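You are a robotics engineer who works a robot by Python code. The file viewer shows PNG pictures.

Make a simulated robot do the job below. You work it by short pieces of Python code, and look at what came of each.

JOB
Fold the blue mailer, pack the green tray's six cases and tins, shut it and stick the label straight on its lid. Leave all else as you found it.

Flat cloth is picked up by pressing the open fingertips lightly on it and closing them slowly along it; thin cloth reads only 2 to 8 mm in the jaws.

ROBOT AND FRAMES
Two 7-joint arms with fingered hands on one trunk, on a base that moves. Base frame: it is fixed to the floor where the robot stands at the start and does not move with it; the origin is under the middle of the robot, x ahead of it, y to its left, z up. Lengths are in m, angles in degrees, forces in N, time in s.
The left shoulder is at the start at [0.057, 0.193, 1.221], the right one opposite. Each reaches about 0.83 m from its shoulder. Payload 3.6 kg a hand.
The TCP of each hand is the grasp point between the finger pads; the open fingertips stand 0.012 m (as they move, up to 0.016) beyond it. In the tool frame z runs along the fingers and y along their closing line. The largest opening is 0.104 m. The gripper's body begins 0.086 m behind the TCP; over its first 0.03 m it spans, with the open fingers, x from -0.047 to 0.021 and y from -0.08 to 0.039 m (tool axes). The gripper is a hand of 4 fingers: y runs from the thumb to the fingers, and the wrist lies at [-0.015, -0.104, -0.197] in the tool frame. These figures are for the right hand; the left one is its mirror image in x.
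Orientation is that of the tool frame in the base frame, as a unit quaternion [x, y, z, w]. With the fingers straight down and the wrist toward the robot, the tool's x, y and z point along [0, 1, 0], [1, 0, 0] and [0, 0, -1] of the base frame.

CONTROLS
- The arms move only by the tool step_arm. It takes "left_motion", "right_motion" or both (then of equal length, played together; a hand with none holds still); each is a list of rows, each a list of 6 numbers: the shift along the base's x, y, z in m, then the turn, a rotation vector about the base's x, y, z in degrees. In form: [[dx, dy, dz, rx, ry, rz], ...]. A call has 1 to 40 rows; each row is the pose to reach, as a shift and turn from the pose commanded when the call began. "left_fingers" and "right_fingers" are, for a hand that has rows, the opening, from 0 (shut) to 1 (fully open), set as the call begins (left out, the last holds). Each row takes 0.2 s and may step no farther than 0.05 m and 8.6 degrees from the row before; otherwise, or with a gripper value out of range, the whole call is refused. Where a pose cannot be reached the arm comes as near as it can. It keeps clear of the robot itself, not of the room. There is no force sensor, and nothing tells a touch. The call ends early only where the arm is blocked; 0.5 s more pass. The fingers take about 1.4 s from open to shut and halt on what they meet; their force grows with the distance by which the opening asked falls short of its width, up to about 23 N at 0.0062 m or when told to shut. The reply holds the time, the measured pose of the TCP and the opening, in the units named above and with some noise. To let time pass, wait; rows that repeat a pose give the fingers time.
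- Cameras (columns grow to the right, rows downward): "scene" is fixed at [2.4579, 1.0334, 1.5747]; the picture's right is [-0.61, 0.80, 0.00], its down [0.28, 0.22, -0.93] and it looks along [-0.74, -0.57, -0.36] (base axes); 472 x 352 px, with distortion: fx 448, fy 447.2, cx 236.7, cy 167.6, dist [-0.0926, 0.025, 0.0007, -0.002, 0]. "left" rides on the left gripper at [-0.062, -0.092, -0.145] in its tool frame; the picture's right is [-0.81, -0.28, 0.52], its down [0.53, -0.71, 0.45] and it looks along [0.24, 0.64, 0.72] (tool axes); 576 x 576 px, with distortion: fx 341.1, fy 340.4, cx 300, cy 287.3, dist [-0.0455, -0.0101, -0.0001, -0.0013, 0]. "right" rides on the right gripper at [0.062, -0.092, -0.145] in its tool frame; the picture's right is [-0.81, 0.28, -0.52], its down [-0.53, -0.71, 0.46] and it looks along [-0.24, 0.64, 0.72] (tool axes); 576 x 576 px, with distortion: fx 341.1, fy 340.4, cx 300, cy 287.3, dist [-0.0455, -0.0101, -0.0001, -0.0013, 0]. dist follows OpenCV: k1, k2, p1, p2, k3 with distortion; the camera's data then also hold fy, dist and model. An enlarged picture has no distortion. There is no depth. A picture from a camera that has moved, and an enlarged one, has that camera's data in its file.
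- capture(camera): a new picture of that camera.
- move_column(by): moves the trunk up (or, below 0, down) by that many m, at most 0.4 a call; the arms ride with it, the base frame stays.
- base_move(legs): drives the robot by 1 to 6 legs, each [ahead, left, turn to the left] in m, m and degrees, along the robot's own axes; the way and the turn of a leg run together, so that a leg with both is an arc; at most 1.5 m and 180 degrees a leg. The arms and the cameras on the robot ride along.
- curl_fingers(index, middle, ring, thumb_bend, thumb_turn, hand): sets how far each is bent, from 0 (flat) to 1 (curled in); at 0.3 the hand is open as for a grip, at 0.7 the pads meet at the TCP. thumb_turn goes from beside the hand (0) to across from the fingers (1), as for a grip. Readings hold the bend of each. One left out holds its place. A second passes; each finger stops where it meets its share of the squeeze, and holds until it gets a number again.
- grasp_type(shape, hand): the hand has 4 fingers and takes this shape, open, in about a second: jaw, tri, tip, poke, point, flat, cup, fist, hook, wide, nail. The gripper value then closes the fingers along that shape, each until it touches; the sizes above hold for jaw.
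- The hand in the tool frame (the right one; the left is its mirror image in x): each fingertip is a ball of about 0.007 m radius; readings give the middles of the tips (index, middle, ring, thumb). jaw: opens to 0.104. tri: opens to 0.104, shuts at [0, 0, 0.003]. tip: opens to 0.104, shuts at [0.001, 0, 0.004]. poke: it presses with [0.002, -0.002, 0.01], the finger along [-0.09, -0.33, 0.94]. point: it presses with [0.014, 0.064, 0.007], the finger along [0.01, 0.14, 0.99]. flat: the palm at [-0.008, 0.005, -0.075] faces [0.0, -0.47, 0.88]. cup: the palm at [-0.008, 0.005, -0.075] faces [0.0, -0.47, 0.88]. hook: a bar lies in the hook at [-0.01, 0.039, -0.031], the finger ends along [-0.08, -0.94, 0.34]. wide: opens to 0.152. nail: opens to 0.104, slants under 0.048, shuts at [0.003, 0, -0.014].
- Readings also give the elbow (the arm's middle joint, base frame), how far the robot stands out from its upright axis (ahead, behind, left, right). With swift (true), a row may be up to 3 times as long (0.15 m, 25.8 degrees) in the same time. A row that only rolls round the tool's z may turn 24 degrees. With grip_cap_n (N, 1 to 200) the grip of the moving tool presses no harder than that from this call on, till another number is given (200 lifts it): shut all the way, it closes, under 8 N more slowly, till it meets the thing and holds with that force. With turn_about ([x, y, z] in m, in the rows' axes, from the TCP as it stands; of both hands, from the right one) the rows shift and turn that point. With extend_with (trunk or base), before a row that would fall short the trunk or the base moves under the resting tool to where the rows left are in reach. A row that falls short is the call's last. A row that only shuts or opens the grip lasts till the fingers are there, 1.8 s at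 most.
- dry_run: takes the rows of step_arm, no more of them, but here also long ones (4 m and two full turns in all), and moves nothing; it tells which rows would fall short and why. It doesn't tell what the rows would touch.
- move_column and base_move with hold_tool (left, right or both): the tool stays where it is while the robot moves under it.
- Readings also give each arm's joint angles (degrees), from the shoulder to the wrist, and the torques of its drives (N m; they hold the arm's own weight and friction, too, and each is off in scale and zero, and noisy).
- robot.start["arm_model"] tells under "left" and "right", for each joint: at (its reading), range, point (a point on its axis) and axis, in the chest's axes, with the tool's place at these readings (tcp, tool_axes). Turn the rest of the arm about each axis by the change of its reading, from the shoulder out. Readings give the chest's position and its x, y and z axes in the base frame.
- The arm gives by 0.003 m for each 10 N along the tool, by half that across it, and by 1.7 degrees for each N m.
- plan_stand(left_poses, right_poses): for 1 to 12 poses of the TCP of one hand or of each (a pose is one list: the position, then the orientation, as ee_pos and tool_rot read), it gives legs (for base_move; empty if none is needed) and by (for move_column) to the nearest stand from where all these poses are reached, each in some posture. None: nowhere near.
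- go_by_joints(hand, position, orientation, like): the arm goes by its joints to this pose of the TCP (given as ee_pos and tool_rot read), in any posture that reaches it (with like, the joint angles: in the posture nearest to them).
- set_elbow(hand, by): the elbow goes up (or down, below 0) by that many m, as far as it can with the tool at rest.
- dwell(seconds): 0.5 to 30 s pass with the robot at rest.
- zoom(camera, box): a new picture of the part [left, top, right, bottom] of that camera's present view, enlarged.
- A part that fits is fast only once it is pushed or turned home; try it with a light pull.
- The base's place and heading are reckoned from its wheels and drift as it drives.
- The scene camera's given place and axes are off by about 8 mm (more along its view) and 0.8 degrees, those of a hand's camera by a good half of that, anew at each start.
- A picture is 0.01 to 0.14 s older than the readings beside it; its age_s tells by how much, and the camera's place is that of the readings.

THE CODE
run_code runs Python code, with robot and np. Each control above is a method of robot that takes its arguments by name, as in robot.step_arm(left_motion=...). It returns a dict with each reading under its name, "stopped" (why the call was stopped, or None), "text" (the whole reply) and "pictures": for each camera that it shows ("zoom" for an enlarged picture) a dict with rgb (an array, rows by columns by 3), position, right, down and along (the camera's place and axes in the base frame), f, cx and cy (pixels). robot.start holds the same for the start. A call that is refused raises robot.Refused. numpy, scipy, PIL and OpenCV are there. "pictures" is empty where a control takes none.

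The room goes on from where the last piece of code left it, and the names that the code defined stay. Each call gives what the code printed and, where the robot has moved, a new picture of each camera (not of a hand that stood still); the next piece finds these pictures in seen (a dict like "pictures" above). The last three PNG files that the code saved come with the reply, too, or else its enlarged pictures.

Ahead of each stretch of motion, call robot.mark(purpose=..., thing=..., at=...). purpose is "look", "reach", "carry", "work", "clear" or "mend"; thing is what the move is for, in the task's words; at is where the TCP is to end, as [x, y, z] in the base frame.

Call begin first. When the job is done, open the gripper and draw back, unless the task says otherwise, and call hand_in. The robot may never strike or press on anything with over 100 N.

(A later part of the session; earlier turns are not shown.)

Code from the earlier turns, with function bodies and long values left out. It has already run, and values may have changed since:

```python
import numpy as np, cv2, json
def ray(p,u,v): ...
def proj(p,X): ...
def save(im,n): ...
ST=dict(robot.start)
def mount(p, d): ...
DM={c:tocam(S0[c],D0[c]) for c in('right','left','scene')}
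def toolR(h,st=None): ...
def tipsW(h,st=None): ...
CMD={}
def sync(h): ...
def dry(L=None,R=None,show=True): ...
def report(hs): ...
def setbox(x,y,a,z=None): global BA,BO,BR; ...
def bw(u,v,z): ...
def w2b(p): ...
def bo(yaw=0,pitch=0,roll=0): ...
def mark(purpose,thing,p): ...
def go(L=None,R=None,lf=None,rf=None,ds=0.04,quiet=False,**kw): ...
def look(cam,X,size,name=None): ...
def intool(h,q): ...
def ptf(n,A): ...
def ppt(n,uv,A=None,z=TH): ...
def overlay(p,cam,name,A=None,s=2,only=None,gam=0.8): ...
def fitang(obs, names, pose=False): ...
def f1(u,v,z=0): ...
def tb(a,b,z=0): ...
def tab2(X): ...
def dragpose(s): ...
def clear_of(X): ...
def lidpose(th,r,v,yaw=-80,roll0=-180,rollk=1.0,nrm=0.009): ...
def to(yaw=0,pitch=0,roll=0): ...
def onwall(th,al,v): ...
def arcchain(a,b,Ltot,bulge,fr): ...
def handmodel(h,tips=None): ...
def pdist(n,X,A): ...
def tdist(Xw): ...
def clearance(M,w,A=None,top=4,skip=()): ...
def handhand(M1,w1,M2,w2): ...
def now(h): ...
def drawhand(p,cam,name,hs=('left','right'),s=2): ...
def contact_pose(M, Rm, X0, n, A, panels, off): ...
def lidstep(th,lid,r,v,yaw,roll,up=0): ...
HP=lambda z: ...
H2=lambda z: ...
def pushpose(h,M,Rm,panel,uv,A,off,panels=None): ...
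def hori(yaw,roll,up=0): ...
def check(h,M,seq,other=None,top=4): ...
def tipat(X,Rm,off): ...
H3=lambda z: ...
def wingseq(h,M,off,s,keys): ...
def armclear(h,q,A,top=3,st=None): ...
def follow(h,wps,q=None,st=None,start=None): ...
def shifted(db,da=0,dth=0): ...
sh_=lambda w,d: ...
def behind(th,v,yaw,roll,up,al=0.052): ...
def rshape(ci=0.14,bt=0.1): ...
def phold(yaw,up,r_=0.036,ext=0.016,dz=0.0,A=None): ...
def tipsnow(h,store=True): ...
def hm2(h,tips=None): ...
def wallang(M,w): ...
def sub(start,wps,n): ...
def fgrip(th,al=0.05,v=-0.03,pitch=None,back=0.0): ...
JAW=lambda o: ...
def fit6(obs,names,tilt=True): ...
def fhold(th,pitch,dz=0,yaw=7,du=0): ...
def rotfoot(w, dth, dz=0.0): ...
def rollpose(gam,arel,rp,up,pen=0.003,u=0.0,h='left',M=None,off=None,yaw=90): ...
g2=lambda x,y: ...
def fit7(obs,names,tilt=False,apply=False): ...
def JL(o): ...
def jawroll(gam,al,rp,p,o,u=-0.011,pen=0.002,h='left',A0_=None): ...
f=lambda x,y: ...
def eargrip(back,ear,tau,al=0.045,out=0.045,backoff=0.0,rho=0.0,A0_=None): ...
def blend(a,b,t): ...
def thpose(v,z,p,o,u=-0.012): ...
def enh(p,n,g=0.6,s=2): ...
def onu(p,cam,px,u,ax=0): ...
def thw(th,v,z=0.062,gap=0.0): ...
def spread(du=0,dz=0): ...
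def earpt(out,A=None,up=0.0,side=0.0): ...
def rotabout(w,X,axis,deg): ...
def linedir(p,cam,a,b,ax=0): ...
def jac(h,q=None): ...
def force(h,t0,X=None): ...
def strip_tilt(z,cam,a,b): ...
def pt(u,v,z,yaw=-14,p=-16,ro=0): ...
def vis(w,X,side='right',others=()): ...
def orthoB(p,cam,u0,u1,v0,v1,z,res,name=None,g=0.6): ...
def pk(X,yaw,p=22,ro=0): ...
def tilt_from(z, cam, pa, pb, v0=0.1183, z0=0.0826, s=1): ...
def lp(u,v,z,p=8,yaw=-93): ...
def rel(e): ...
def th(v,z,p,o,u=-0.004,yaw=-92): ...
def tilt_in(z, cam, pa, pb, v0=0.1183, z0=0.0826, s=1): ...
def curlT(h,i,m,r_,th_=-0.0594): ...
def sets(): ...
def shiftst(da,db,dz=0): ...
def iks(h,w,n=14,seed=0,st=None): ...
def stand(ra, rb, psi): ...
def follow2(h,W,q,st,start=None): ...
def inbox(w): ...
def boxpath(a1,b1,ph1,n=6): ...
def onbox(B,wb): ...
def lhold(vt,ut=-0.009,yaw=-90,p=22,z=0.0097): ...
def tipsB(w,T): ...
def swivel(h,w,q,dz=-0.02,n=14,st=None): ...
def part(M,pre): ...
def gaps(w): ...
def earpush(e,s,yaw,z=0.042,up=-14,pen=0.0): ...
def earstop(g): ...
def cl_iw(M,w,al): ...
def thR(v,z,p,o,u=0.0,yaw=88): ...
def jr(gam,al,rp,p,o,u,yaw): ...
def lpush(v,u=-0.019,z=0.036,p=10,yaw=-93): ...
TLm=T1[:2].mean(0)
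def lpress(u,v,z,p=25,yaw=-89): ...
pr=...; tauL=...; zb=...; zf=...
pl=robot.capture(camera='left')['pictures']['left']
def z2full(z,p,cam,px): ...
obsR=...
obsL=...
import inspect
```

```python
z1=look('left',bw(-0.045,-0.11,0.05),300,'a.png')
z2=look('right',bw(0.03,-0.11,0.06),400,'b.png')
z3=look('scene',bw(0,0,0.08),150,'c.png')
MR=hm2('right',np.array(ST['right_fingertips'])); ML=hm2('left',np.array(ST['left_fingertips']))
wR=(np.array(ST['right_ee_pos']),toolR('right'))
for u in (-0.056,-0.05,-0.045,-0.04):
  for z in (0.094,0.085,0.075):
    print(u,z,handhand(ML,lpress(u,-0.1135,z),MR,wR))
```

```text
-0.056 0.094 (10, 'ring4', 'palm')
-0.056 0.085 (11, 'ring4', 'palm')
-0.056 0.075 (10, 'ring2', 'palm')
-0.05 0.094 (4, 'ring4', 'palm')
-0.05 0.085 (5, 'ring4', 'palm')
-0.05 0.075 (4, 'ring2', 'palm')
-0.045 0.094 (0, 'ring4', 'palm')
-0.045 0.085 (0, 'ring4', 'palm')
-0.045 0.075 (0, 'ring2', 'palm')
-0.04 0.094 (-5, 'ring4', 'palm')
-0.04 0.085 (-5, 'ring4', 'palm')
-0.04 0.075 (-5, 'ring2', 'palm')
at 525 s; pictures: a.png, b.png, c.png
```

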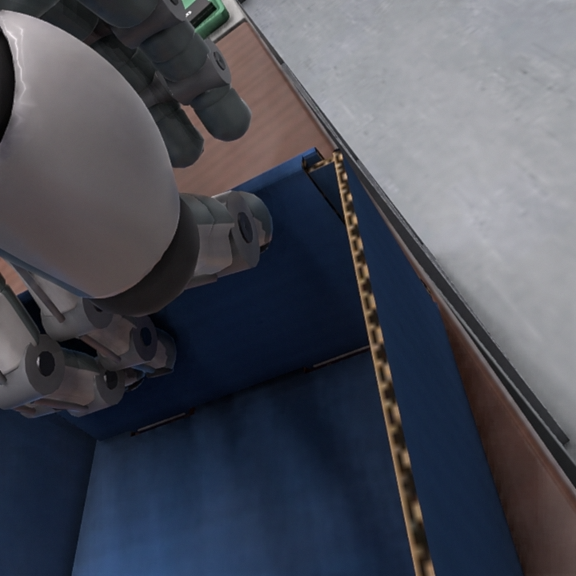

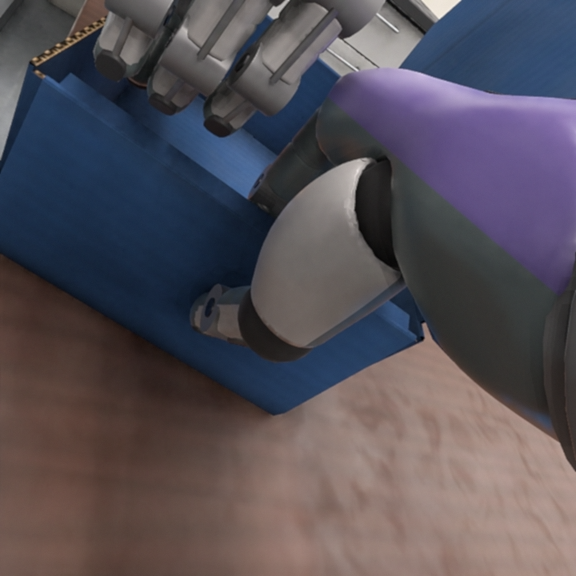

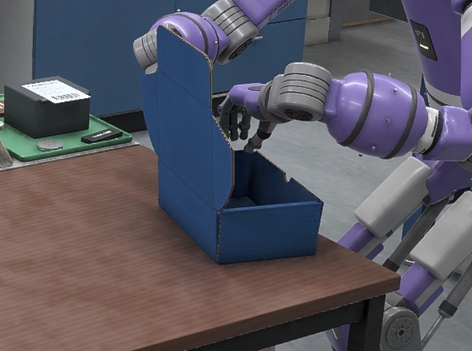

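```python
w1=lpress(-0.054,-0.1135,0.098); w2=lpress(-0.054,-0.1135,0.089)
mark('work','blue mailer: right side wall top',w2[0])
r=go(L=[w1,w2+(0.005,)])
tip=tipsW('left')[:2].mean(0)
print(force('left',tauL,tip)); print(np.round(w2b(tipsW('left')),4))
z1=look('left',bw(-0.045,-0.11,0.05),300,'a.png')
z2=look('right',bw(-0.04,-0.115,0.08),200,'b.png')
```

```text
left t 525.8 box [-0.0557 -0.0983  0.0882] err mm [1.1 0.2 2.1] deg [-0.3 -0.4 -0. ] open 0.016 bend [0.64, 0.64, 0.64, 0.64, 1.0]
   q [54.5, 42.4, -17.0, 94.7, -73.7, 83.7, 109.3] tau [6.3, 7.52, 3.81, 2.68, -0.38, 0.05, -0.06]
   tips [[-0.007, 0.0155, 0.0041], [0.0109, 0.0148, 0.0026], [0.0275, 0.0162, 0.0006], [-0.0001, -0.0158, 0.0037]]
[ 0.2 -1.  -6.7]
[[-0.0624 -0.1142  0.0911]
 [-0.0445 -0.1126  0.0923]
 [-0.028  -0.1128  0.0948]
 [-0.0559 -0.0856  0.0781]]
at 526 s; pictures: scene, left, a.png, b.png
```

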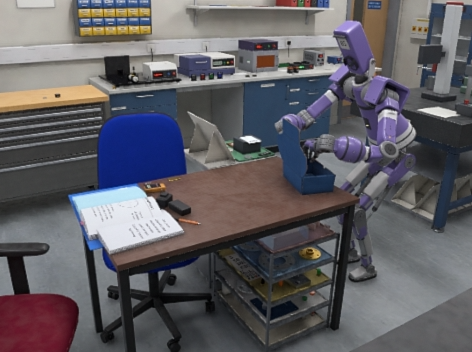

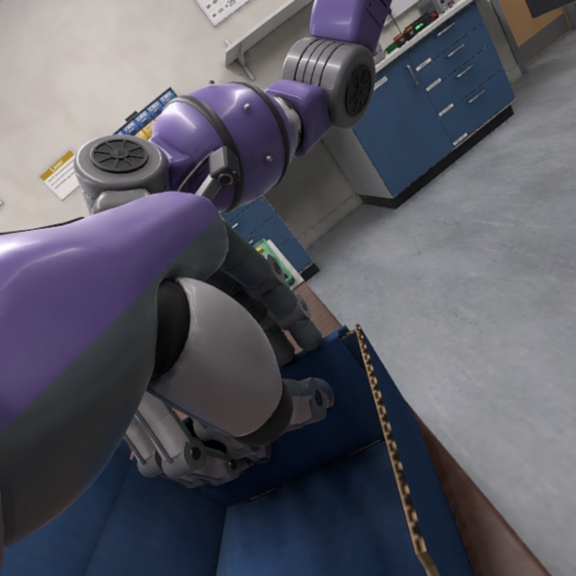

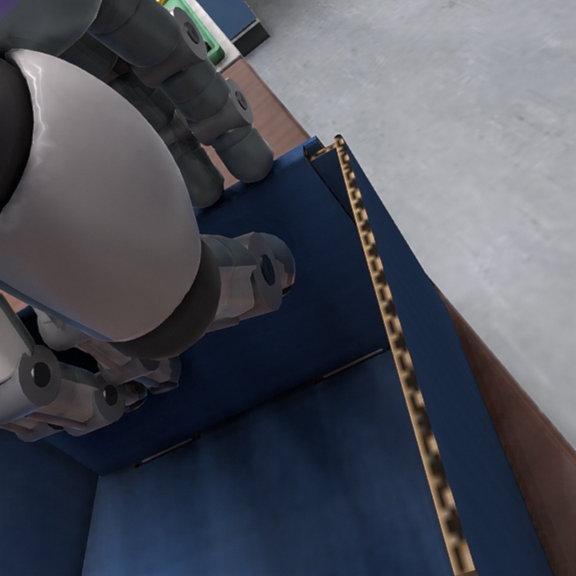

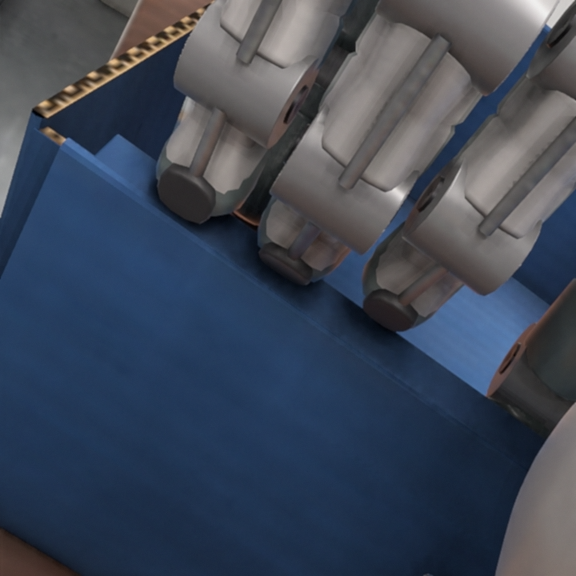

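```python
p=mount(z2,DM['right']) 
T_=tipsW('left'); print(np.round(proj(p,T_)))
for v in (-0.110,-0.113,-0.116,-0.119,-0.122):
    print(v,np.round(proj(p,np.array([bw(u,v,0.085) for u in(-0.07,-0.0445,-0.02)]))).tolist())
print(np.round(w2b(np.array(p['position'])),3))
p1=mount(z1,DM['left']); print(np.round(proj(p1,T_)))
for v in (-0.108,-0.110,-0.113,-0.116,-0.119):
    print(v,np.round(proj(p1,np.array([bw(u,v,0.085) for u in(-0.07,-0.0445,-0.02)]))).tolist())
print(np.round(w2b(np.array(p1['position'])),3))
z2=look('right',bw(-0.045,-0.115,0.088),100,'b.png')
enh(z2,'b.png',0.6)
z1=look('left',bw(-0.055,-0.113,0.088),100,'a.png')
enh(z1,'a.png',0.6)
```

```text
[[205. 150.]
 [312. 213.]
 [409. 267.]
 [263. 174.]]
-0.11 [[155.0, 141.0], [294.0, 240.0], [419.0, 329.0]]
-0.113 [[147.0, 147.0], [289.0, 248.0], [415.0, 338.0]]
-0.116 [[138.0, 154.0], [283.0, 256.0], [411.0, 348.0]]
-0.119 [[130.0, 161.0], [277.0, 265.0], [408.0, 357.0]]
-0.122 [[121.0, 168.0], [270.0, 274.0], [404.0, 367.0]]
[-0.043 -0.246  0.165]
[[252. 154.]
 [200. 184.]
 [150. 206.]
 [266. 265.]]
-0.108 [[289.0, 168.0], [214.0, 211.0], [148.0, 250.0]]
-0.11 [[288.0, 163.0], [215.0, 206.0], [149.0, 245.0]]
-0.113 [[287.0, 157.0], [215.0, 200.0], [150.0, 238.0]]
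-0.116 [[286.0, 151.0], [215.0, 193.0], [151.0, 231.0]]
-0.119 [[285.0, 145.0], [215.0, 187.0], [152.0, 225.0]]
[-0.116  0.032  0.178]
at 526 s; pictures: b.png, a.png
```

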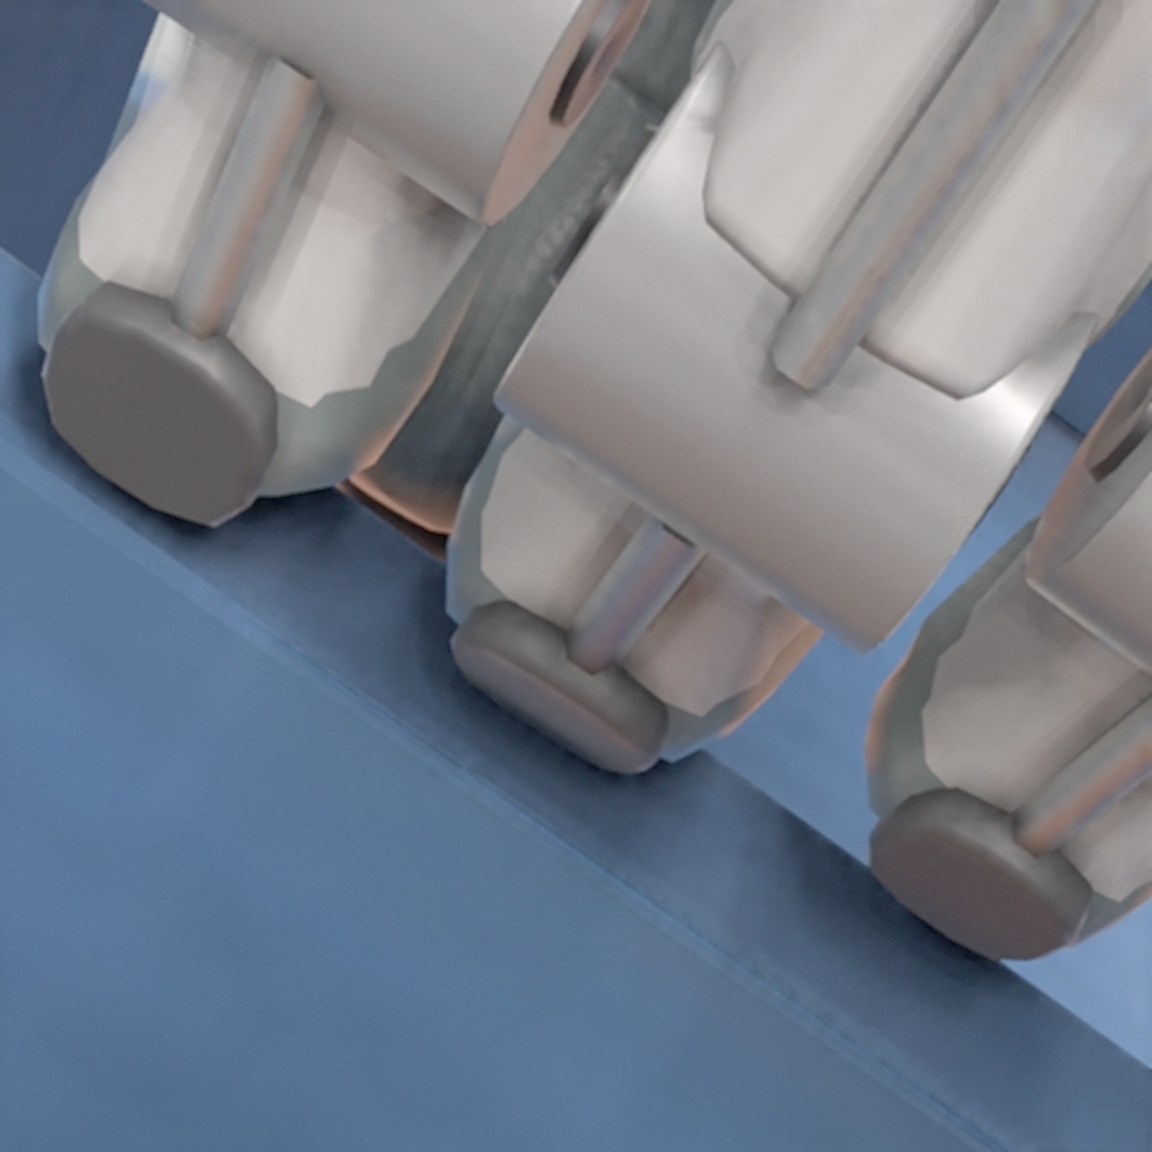

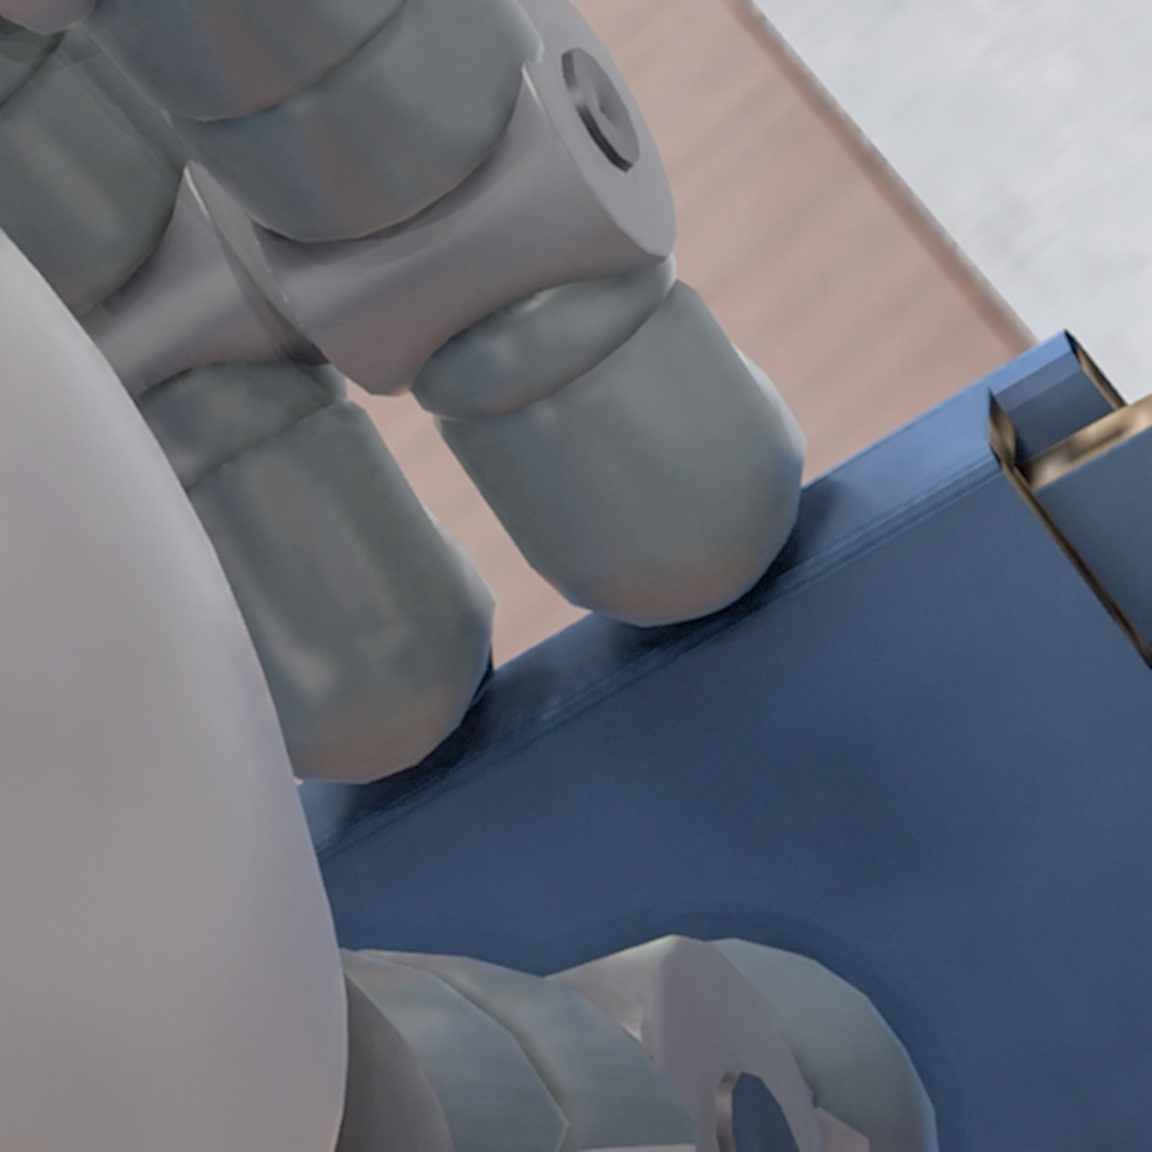

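```python
w2=lpress(-0.054,-0.1145,0.081)
r=go(L=[w2+(0.004,)])
tip=tipsW('left')[:2].mean(0); print(force('left',tauL,tip)); print(np.round(w2b(tipsW('left')),4))
wR=(CMD['right'][0]+np.array([0,0,-0.0005]),CMD['right'][1])
r=go(R=[wR],rf=0,grip_cap_n=7)
tip=tipsW('left')[:2].mean(0); print(force('left',tauL,tip)); print(np.round(w2b(tipsW('left')),4)); print(np.round(w2b(tipsW('right')),4))
z1=look('left',bw(-0.045,-0.11,0.05),300,'a.png')
z2=look('right',bw(-0.04,-0.115,0.08),200,'b.png')
```

```text
left t 527.0 box [-0.0555 -0.1001  0.0874] err mm [ 1.3 -0.5  9.3] deg [-1.2 -0.8 -0.1] open 0.0169 bend [0.64, 0.63, 0.64, 0.64, 1.0]
   q [53.9, 42.3, -16.7, 94.3, -73.1, 83.5, 108.1] tau [1.71, 7.25, 0.3, -0.75, -3.12, 0.61, -0.1]
   tips [[-0.007, 0.0155, 0.0041], [0.0108, 0.0164, 0.0028], [0.0275, 0.0162, 0.0006], [-0.0001, -0.0158, 0.0037]]
[  3.4  -2.6 -21.5]
[[-0.0623 -0.1159  0.0905]
 [-0.0445 -0.1159  0.0923]
 [-0.0279 -0.1144  0.0944]
 [-0.0556 -0.0875  0.0771]]
right t 527.7 box [ 0.0115 -0.1146  0.0474] err mm [ 1.5 -0.1  0.8] deg [-0.  -0.  -0.6] open 0.0068 bend [0.7, 0.7, 0.69, 0.65, 1.0]
   q [79.8, 5.2, -51.2, 71.6, -105.6, 64.7, 132.3] tau [14.29, -3.31, 3.07, 4.85, 0.66, 0.1, 0.12]
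   tips [[0.0068, 0.0071, 0.004], [-0.0116, 0.0089, 0.0029], [-0.0277, 0.0077, 0.0007], [-0.0001, -0.013, 0.0018]]
[  3.1  -2.5 -22.3]
[[-0.0633 -0.1157  0.0925]
 [-0.0453 -0.1155  0.0934]
 [-0.0289 -0.1142  0.0964]
 [-0.0567 -0.0873  0.0791]]
[[ 0.0045 -0.107   0.0451]
 [ 0.0229 -0.1051  0.0465]
 [ 0.039  -0.1064  0.0484]
 [ 0.0118 -0.1269  0.0427]]
at 528 s; pictures: scene, a.png, b.png
```

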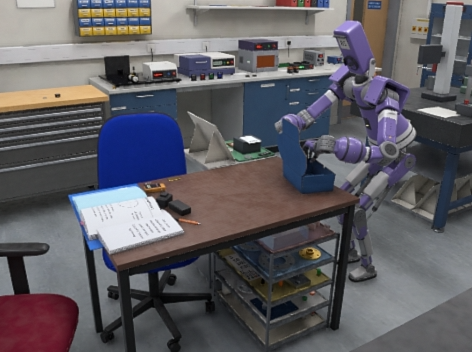

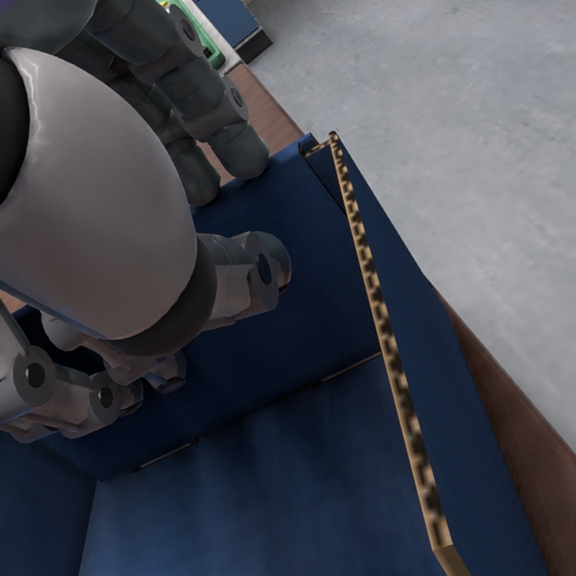

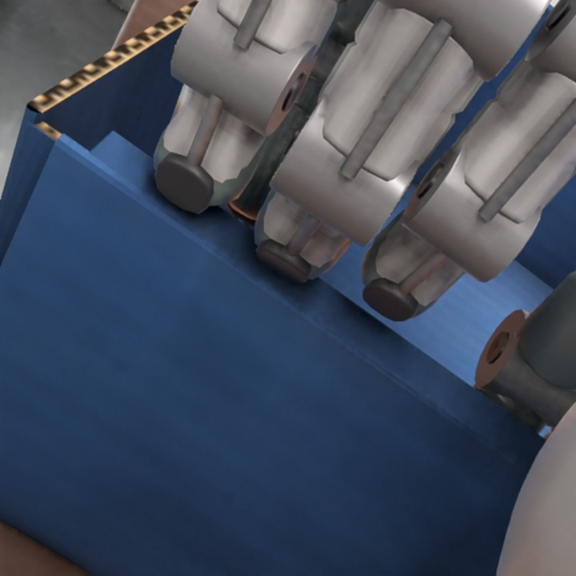

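```python
w2=lpress(-0.054,-0.1135,0.073)
r=go(L=[w2+(0.004,)],grip_cap_n=200)
tip=tipsW('left')[:2].mean(0); print(force('left',tauL,tip)); print(np.round(w2b(tipsW('left')),4)); print(np.round(w2b(tipsW('right')),4))
z1=look('left',bw(-0.03,-0.11,0.02),200,'a.png'); enh(z1,'a.png',0.55)
z2=look('right',bw(-0.04,-0.115,0.08),200,'b.png')
```

```text
left t 528.8 box [-0.0567 -0.0998  0.0856] err mm [ 0.  -1.2 15.5] deg [-2.2 -1.3 -0.1] open 0.017 bend [0.63, 0.62, 0.64, 0.64, 1.0]
   q [53.4, 42.1, -16.4, 93.8, -72.4, 83.2, 106.8] tau [-3.32, 8.01, -3.7, -3.8, -6.21, 1.48, -0.22]
   tips [[-0.006, 0.0159, 0.0049], [0.0107, 0.0182, 0.0045], [0.0275, 0.0162, 0.0006], [-0.0001, -0.0158, 0.0037]]
[  4.2  -2.6 -36.1]
[[-0.0625 -0.1162  0.0884]
 [-0.0458 -0.1178  0.0901]
 [-0.0292 -0.114   0.0931]
 [-0.0568 -0.0874  0.0751]]
[[ 0.0052 -0.1069  0.0431]
 [ 0.0226 -0.1056  0.0447]
 [ 0.0395 -0.108   0.0462]
 [ 0.0119 -0.1275  0.0408]]
at 529 s; pictures: scene, a.png, b.png
```

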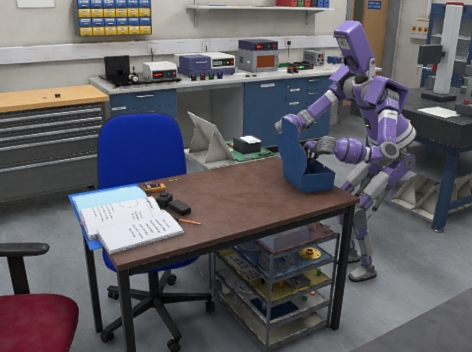

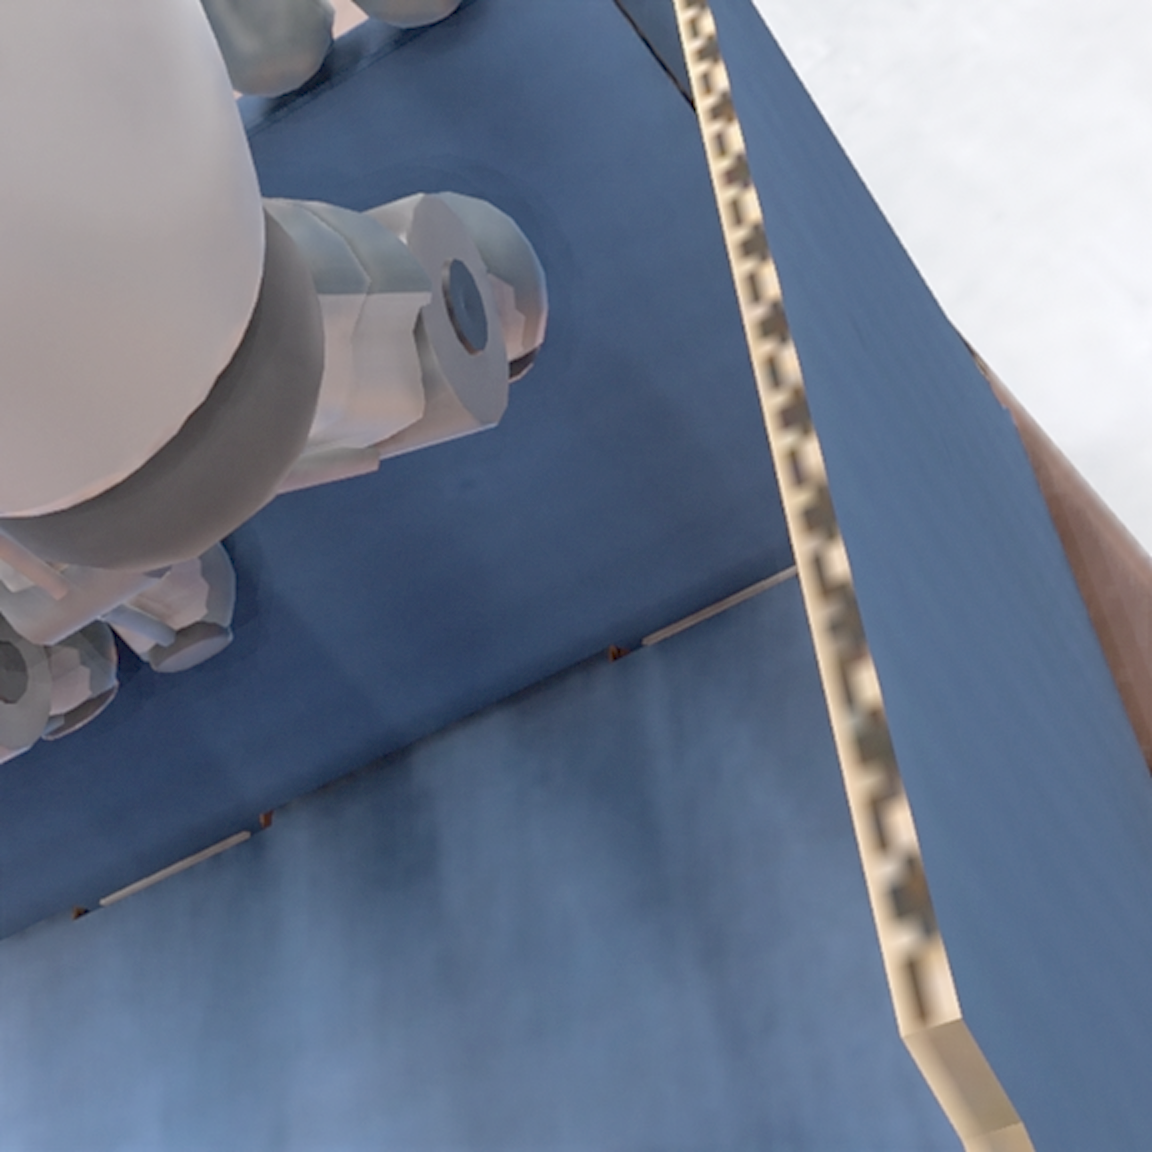

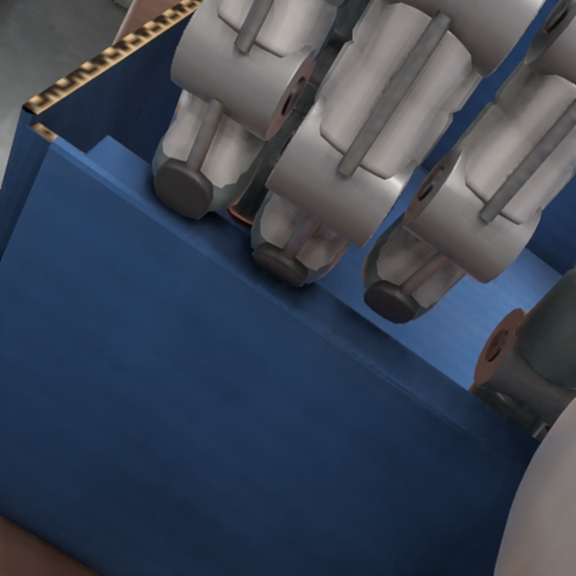

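```python
z3b=look('scene',bw(0,0,0.08),150,'c.png')
save(np.hstack([z3['rgb'],z3b['rgb']]),'c.png')
z1=look('left',bw(0.03,-0.11,0.0),90,'a.png'); enh(z1,'a.png',0.5)
z2=look('right',bw(0.0,-0.12,0.0),350,'b.png'); enh(z2,'b.png',0.6)
```

```text
at 529 s; pictures: c.png, a.png, b.png
```

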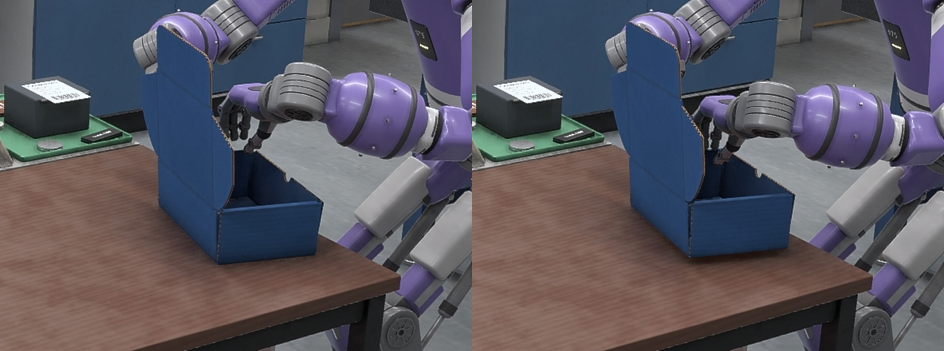

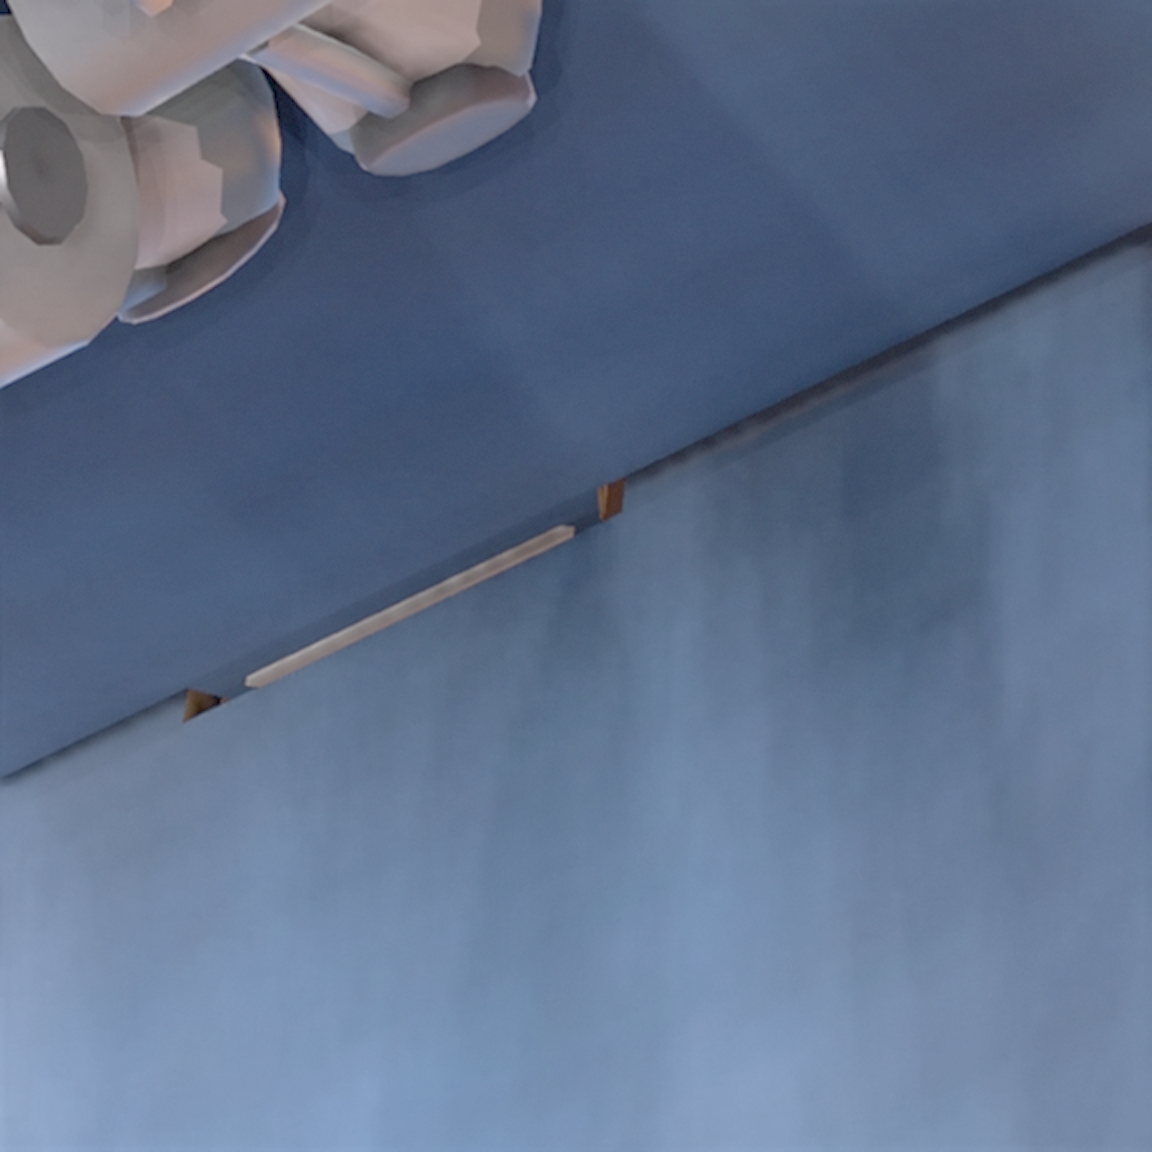

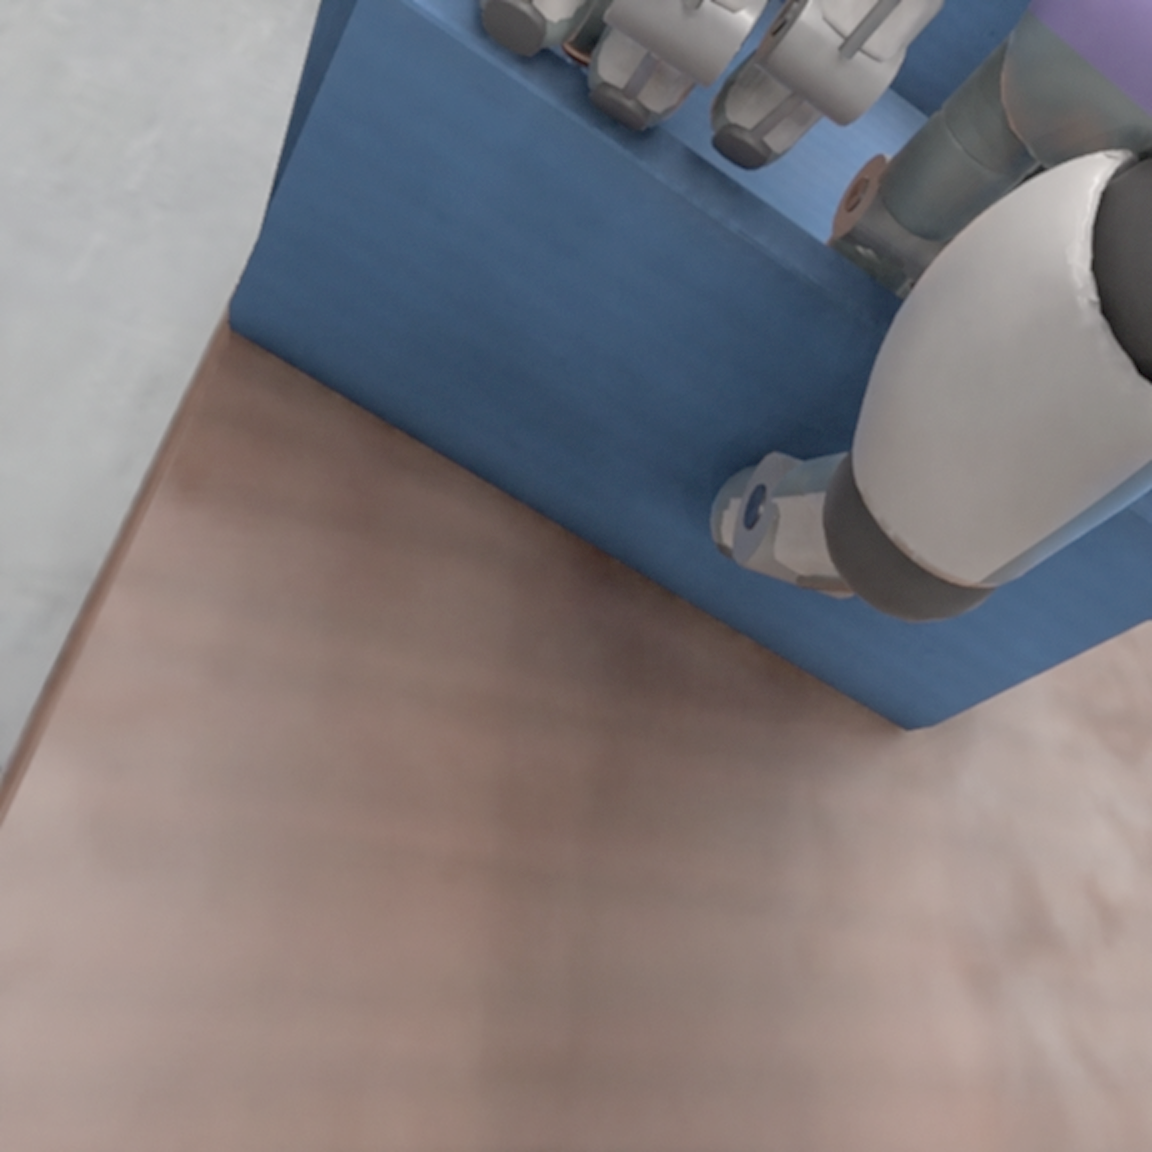

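```python
tauR=np.array(ST['right_joint torques'])
wR=(CMD['right'][0]+BR@np.array([0.001,0.001,-0.006]),CMD['right'][1])
r=go(R=[wR+(0.003,)])
tip=tipsW('left')[:2].mean(0); print(force('left',tauL,tip), force('right',tauR)); print(np.round(w2b(tipsW('left')),4)); print(np.round(w2b(tipsW('right')),4))
z1=look('left',bw(-0.01,-0.11,0.0),150,'a.png'); enh(z1,'a.png',0.5)
z2=look('right',bw(-0.04,-0.115,0.08),200,'b.png')
z3b=look('scene',bw(0,0,0.08),150,'c.png')
```

```text
right t 530.0 box [ 0.0113 -0.1135  0.0447] err mm [ 0.3 -0.   4.1] deg [ 0.1 -0.1 -0.5] open 0.0089 bend [0.7, 0.7, 0.7, 0.64, 1.0]
   q [79.7, 5.0, -51.2, 70.9, -105.4, 64.5, 131.6] tau [12.85, -2.19, 1.89, 3.18, -0.18, 0.05, -0.01]
   tips [[0.0059, 0.0076, 0.0043], [-0.0116, 0.0089, 0.0029], [-0.028, 0.0081, 0.0003], [-0.0001, -0.0133, 0.0015]]
[  2.8  -2.3 -36.3] [ 2.5  0.9 -7. ]
[[-0.0613 -0.1136  0.0894]
 [-0.0448 -0.1148  0.0903]
 [-0.0281 -0.1137  0.0945]
 [-0.0558 -0.0871  0.0765]]
[[ 0.0052 -0.1053  0.0422]
 [ 0.0227 -0.1039  0.0439]
 [ 0.0391 -0.1049  0.0462]
 [ 0.0117 -0.1261  0.0402]]
at 530 s; pictures: scene, a.png, b.png, c.png
```

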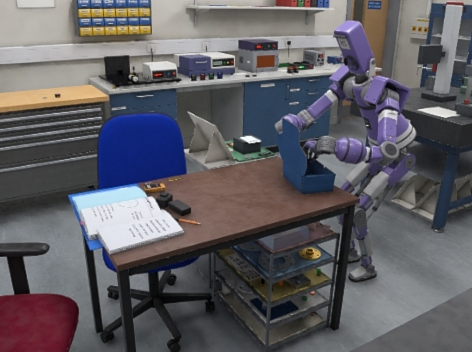

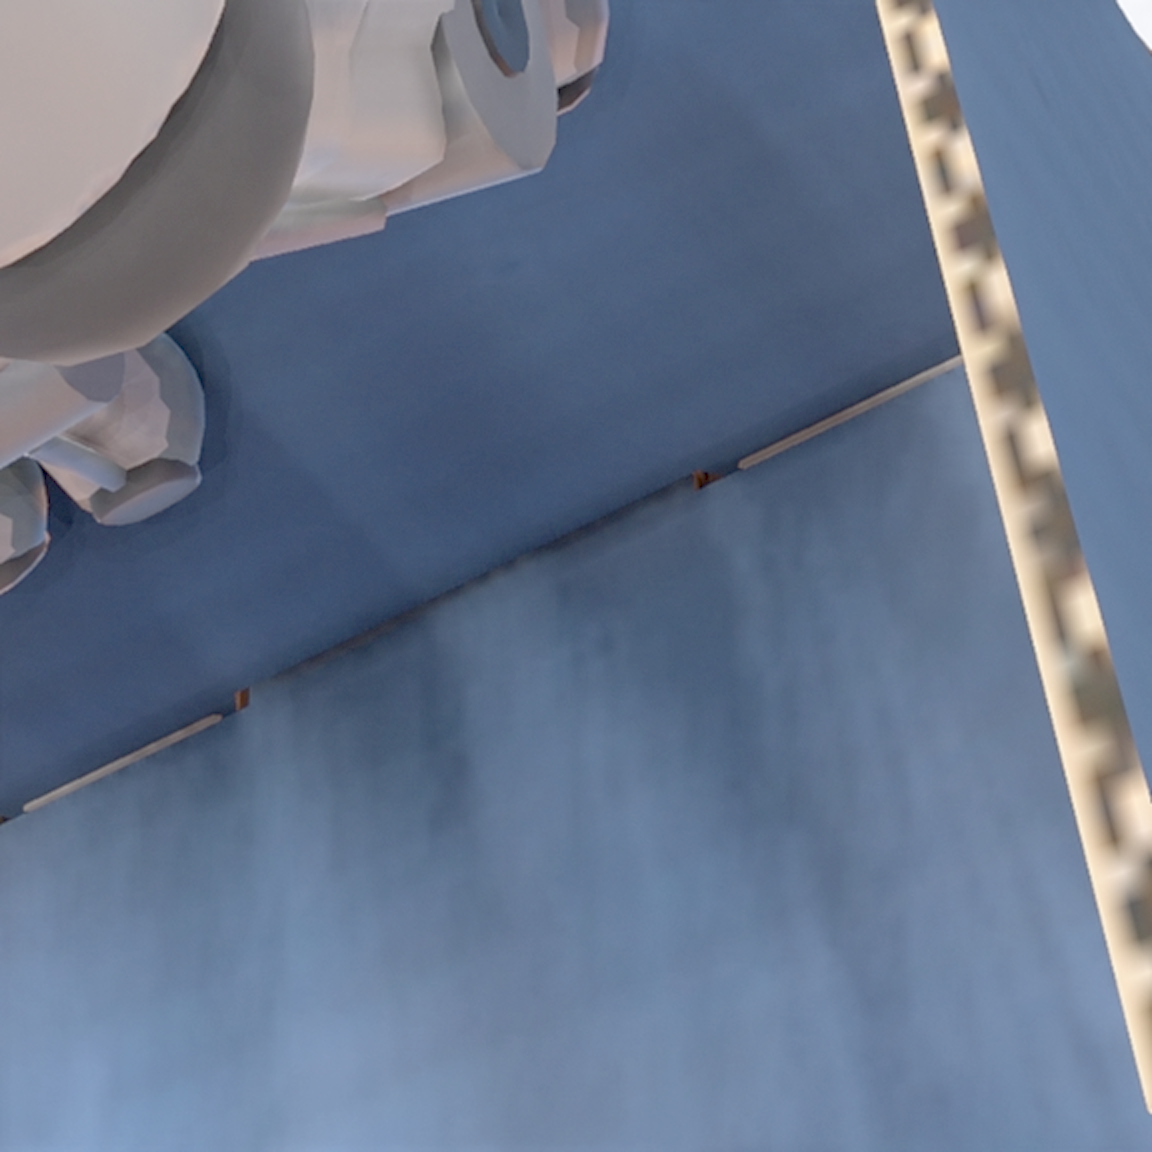

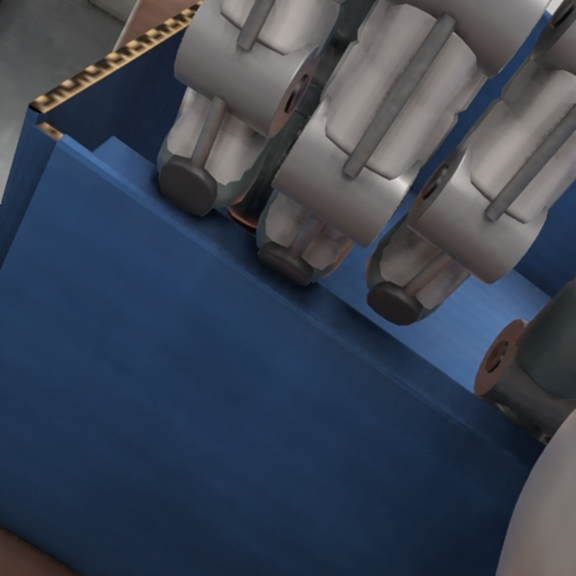

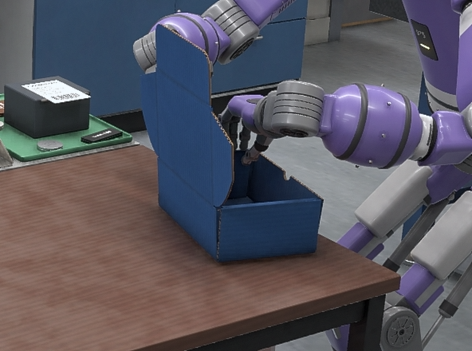

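```python
w2=lpress(-0.054,-0.1120,0.066)
wR=(CMD['right'][0]+BR@np.array([0.0,0.0,-0.003]),CMD['right'][1])
r=go(L=[w2+(0.004,)])
tip=tipsW('left')[:2].mean(0); print(force('left',tauL,tip), force('right',tauR)); print(np.round(w2b(tipsW('left')),4)); print(np.round(w2b(tipsW('right')),4))
z1=look('left',bw(-0.01,-0.11,0.0),150,'a.png'); enh(z1,'a.png',0.5)
z2=look('right',bw(-0.04,-0.115,0.08),200,'b.png')
z3b=look('scene',bw(0,0,0.08),150,'c.png')
```

```text
left t 530.8 box [-0.0541 -0.099   0.0861] err mm [ 2.7 -2.  23. ] deg [-2.4 -1.6 -0.2] open 0.0172 bend [0.64, 0.64, 0.64, 0.64, 1.0]
   q [53.5, 42.0, -16.3, 93.1, -72.1, 83.3, 106.0] tau [-6.62, 9.36, -5.05, -5.65, -8.15, 1.71, -0.4]
   tips [[-0.0055, 0.0151, 0.0039], [0.0107, 0.0159, 0.0035], [0.0275, 0.0162, 0.0006], [-0.0001, -0.0158, 0.0037]]
[  4.5   0.1 -44.1] [ 0.8 -0.9 -5.6]
[[-0.0594 -0.1143  0.0895]
 [-0.0432 -0.1146  0.0906]
 [-0.0265 -0.1133  0.0938]
 [-0.054  -0.0867  0.0755]]
[[ 0.0051 -0.1054  0.0423]
 [ 0.0226 -0.1036  0.0435]
 [ 0.0391 -0.1046  0.0459]
 [ 0.0117 -0.1258  0.0398]]
at 531 s; pictures: scene, a.png, b.png, c.png
```

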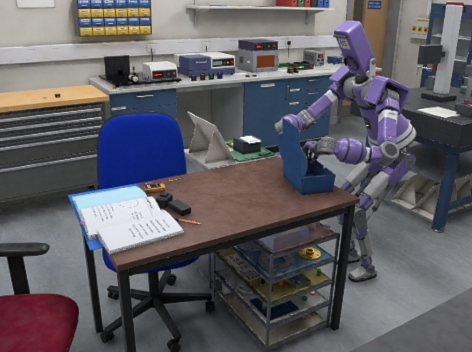

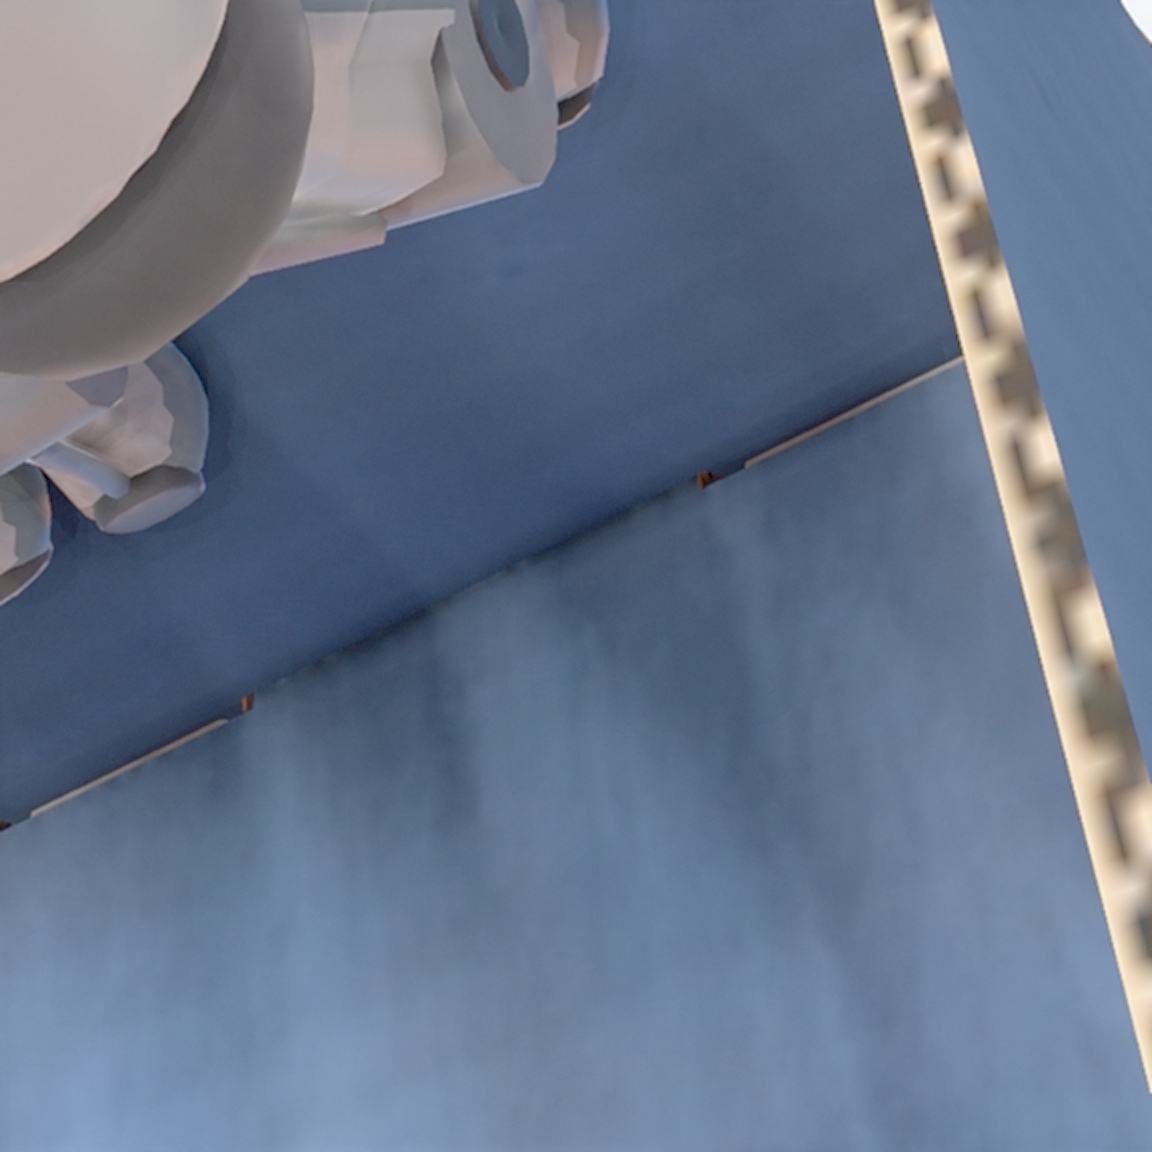

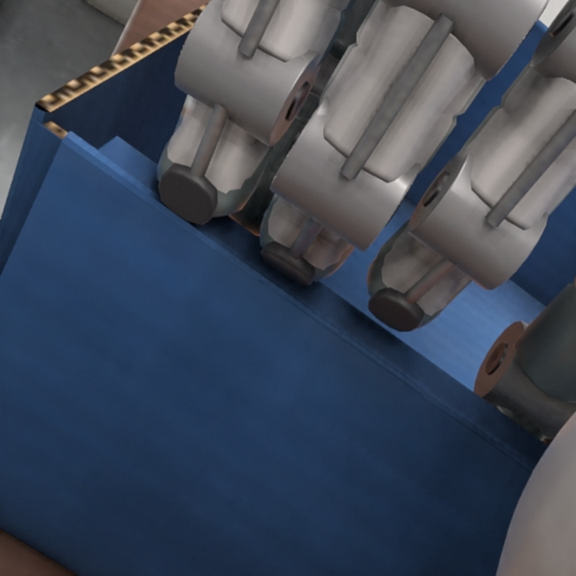

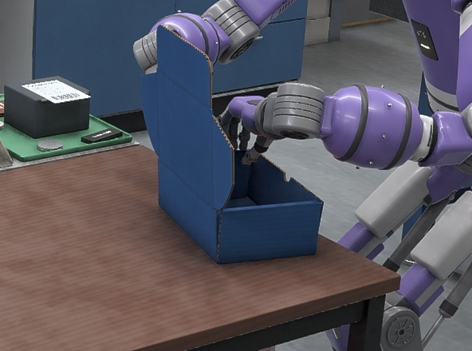

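```python
wR=(CMD['right'][0]+BR@np.array([0.0,0.0,0.003]),CMD['right'][1])
r=go(R=[wR],rf=0.17)
tip=tipsW('left')[:2].mean(0); print(force('left',tauL,tip), force('right',tauR)); print(np.round(w2b(tipsW('left')),4)); print(np.round(w2b(tipsW('right')),4))
z1=look('left',bw(-0.01,-0.11,0.0),150,'a.png'); enh(z1,'a.png',0.5)
z2=look('right',bw(-0.04,-0.115,0.08),200,'b.png')
```

```text
right t 532.2 box [ 0.0109 -0.1123  0.0433] err mm [-0.1  1.2 -0.3] deg [-0.  -0.1 -0.5] open 0.0164 bend [0.63, 0.63, 0.63, 0.64, 1.0]
   q [79.8, 4.7, -51.3, 70.4, -105.4, 64.5, 131.5] tau [17.55, -3.14, 4.66, 4.76, 0.52, -0.6, 0.01]
   tips [[0.0056, 0.0168, 0.0043], [-0.0108, 0.0152, 0.0047], [-0.0276, 0.0171, 0.0003], [0.0002, -0.0168, 0.0032]]
[  6.   -0.5 -46.4] [ 4.5 -0.1  1.4]
[[-0.0603 -0.1114  0.091 ]
 [-0.0442 -0.1144  0.0907]
 [-0.0278 -0.1121  0.0954]
 [-0.0553 -0.0856  0.077 ]]
[[ 0.0049 -0.0951  0.0429]
 [ 0.0213 -0.0962  0.0421]
 [ 0.0381 -0.095   0.0468]
 [ 0.011  -0.128   0.0364]]
at 534 s; pictures: scene, right, left, a.png, b.png
```

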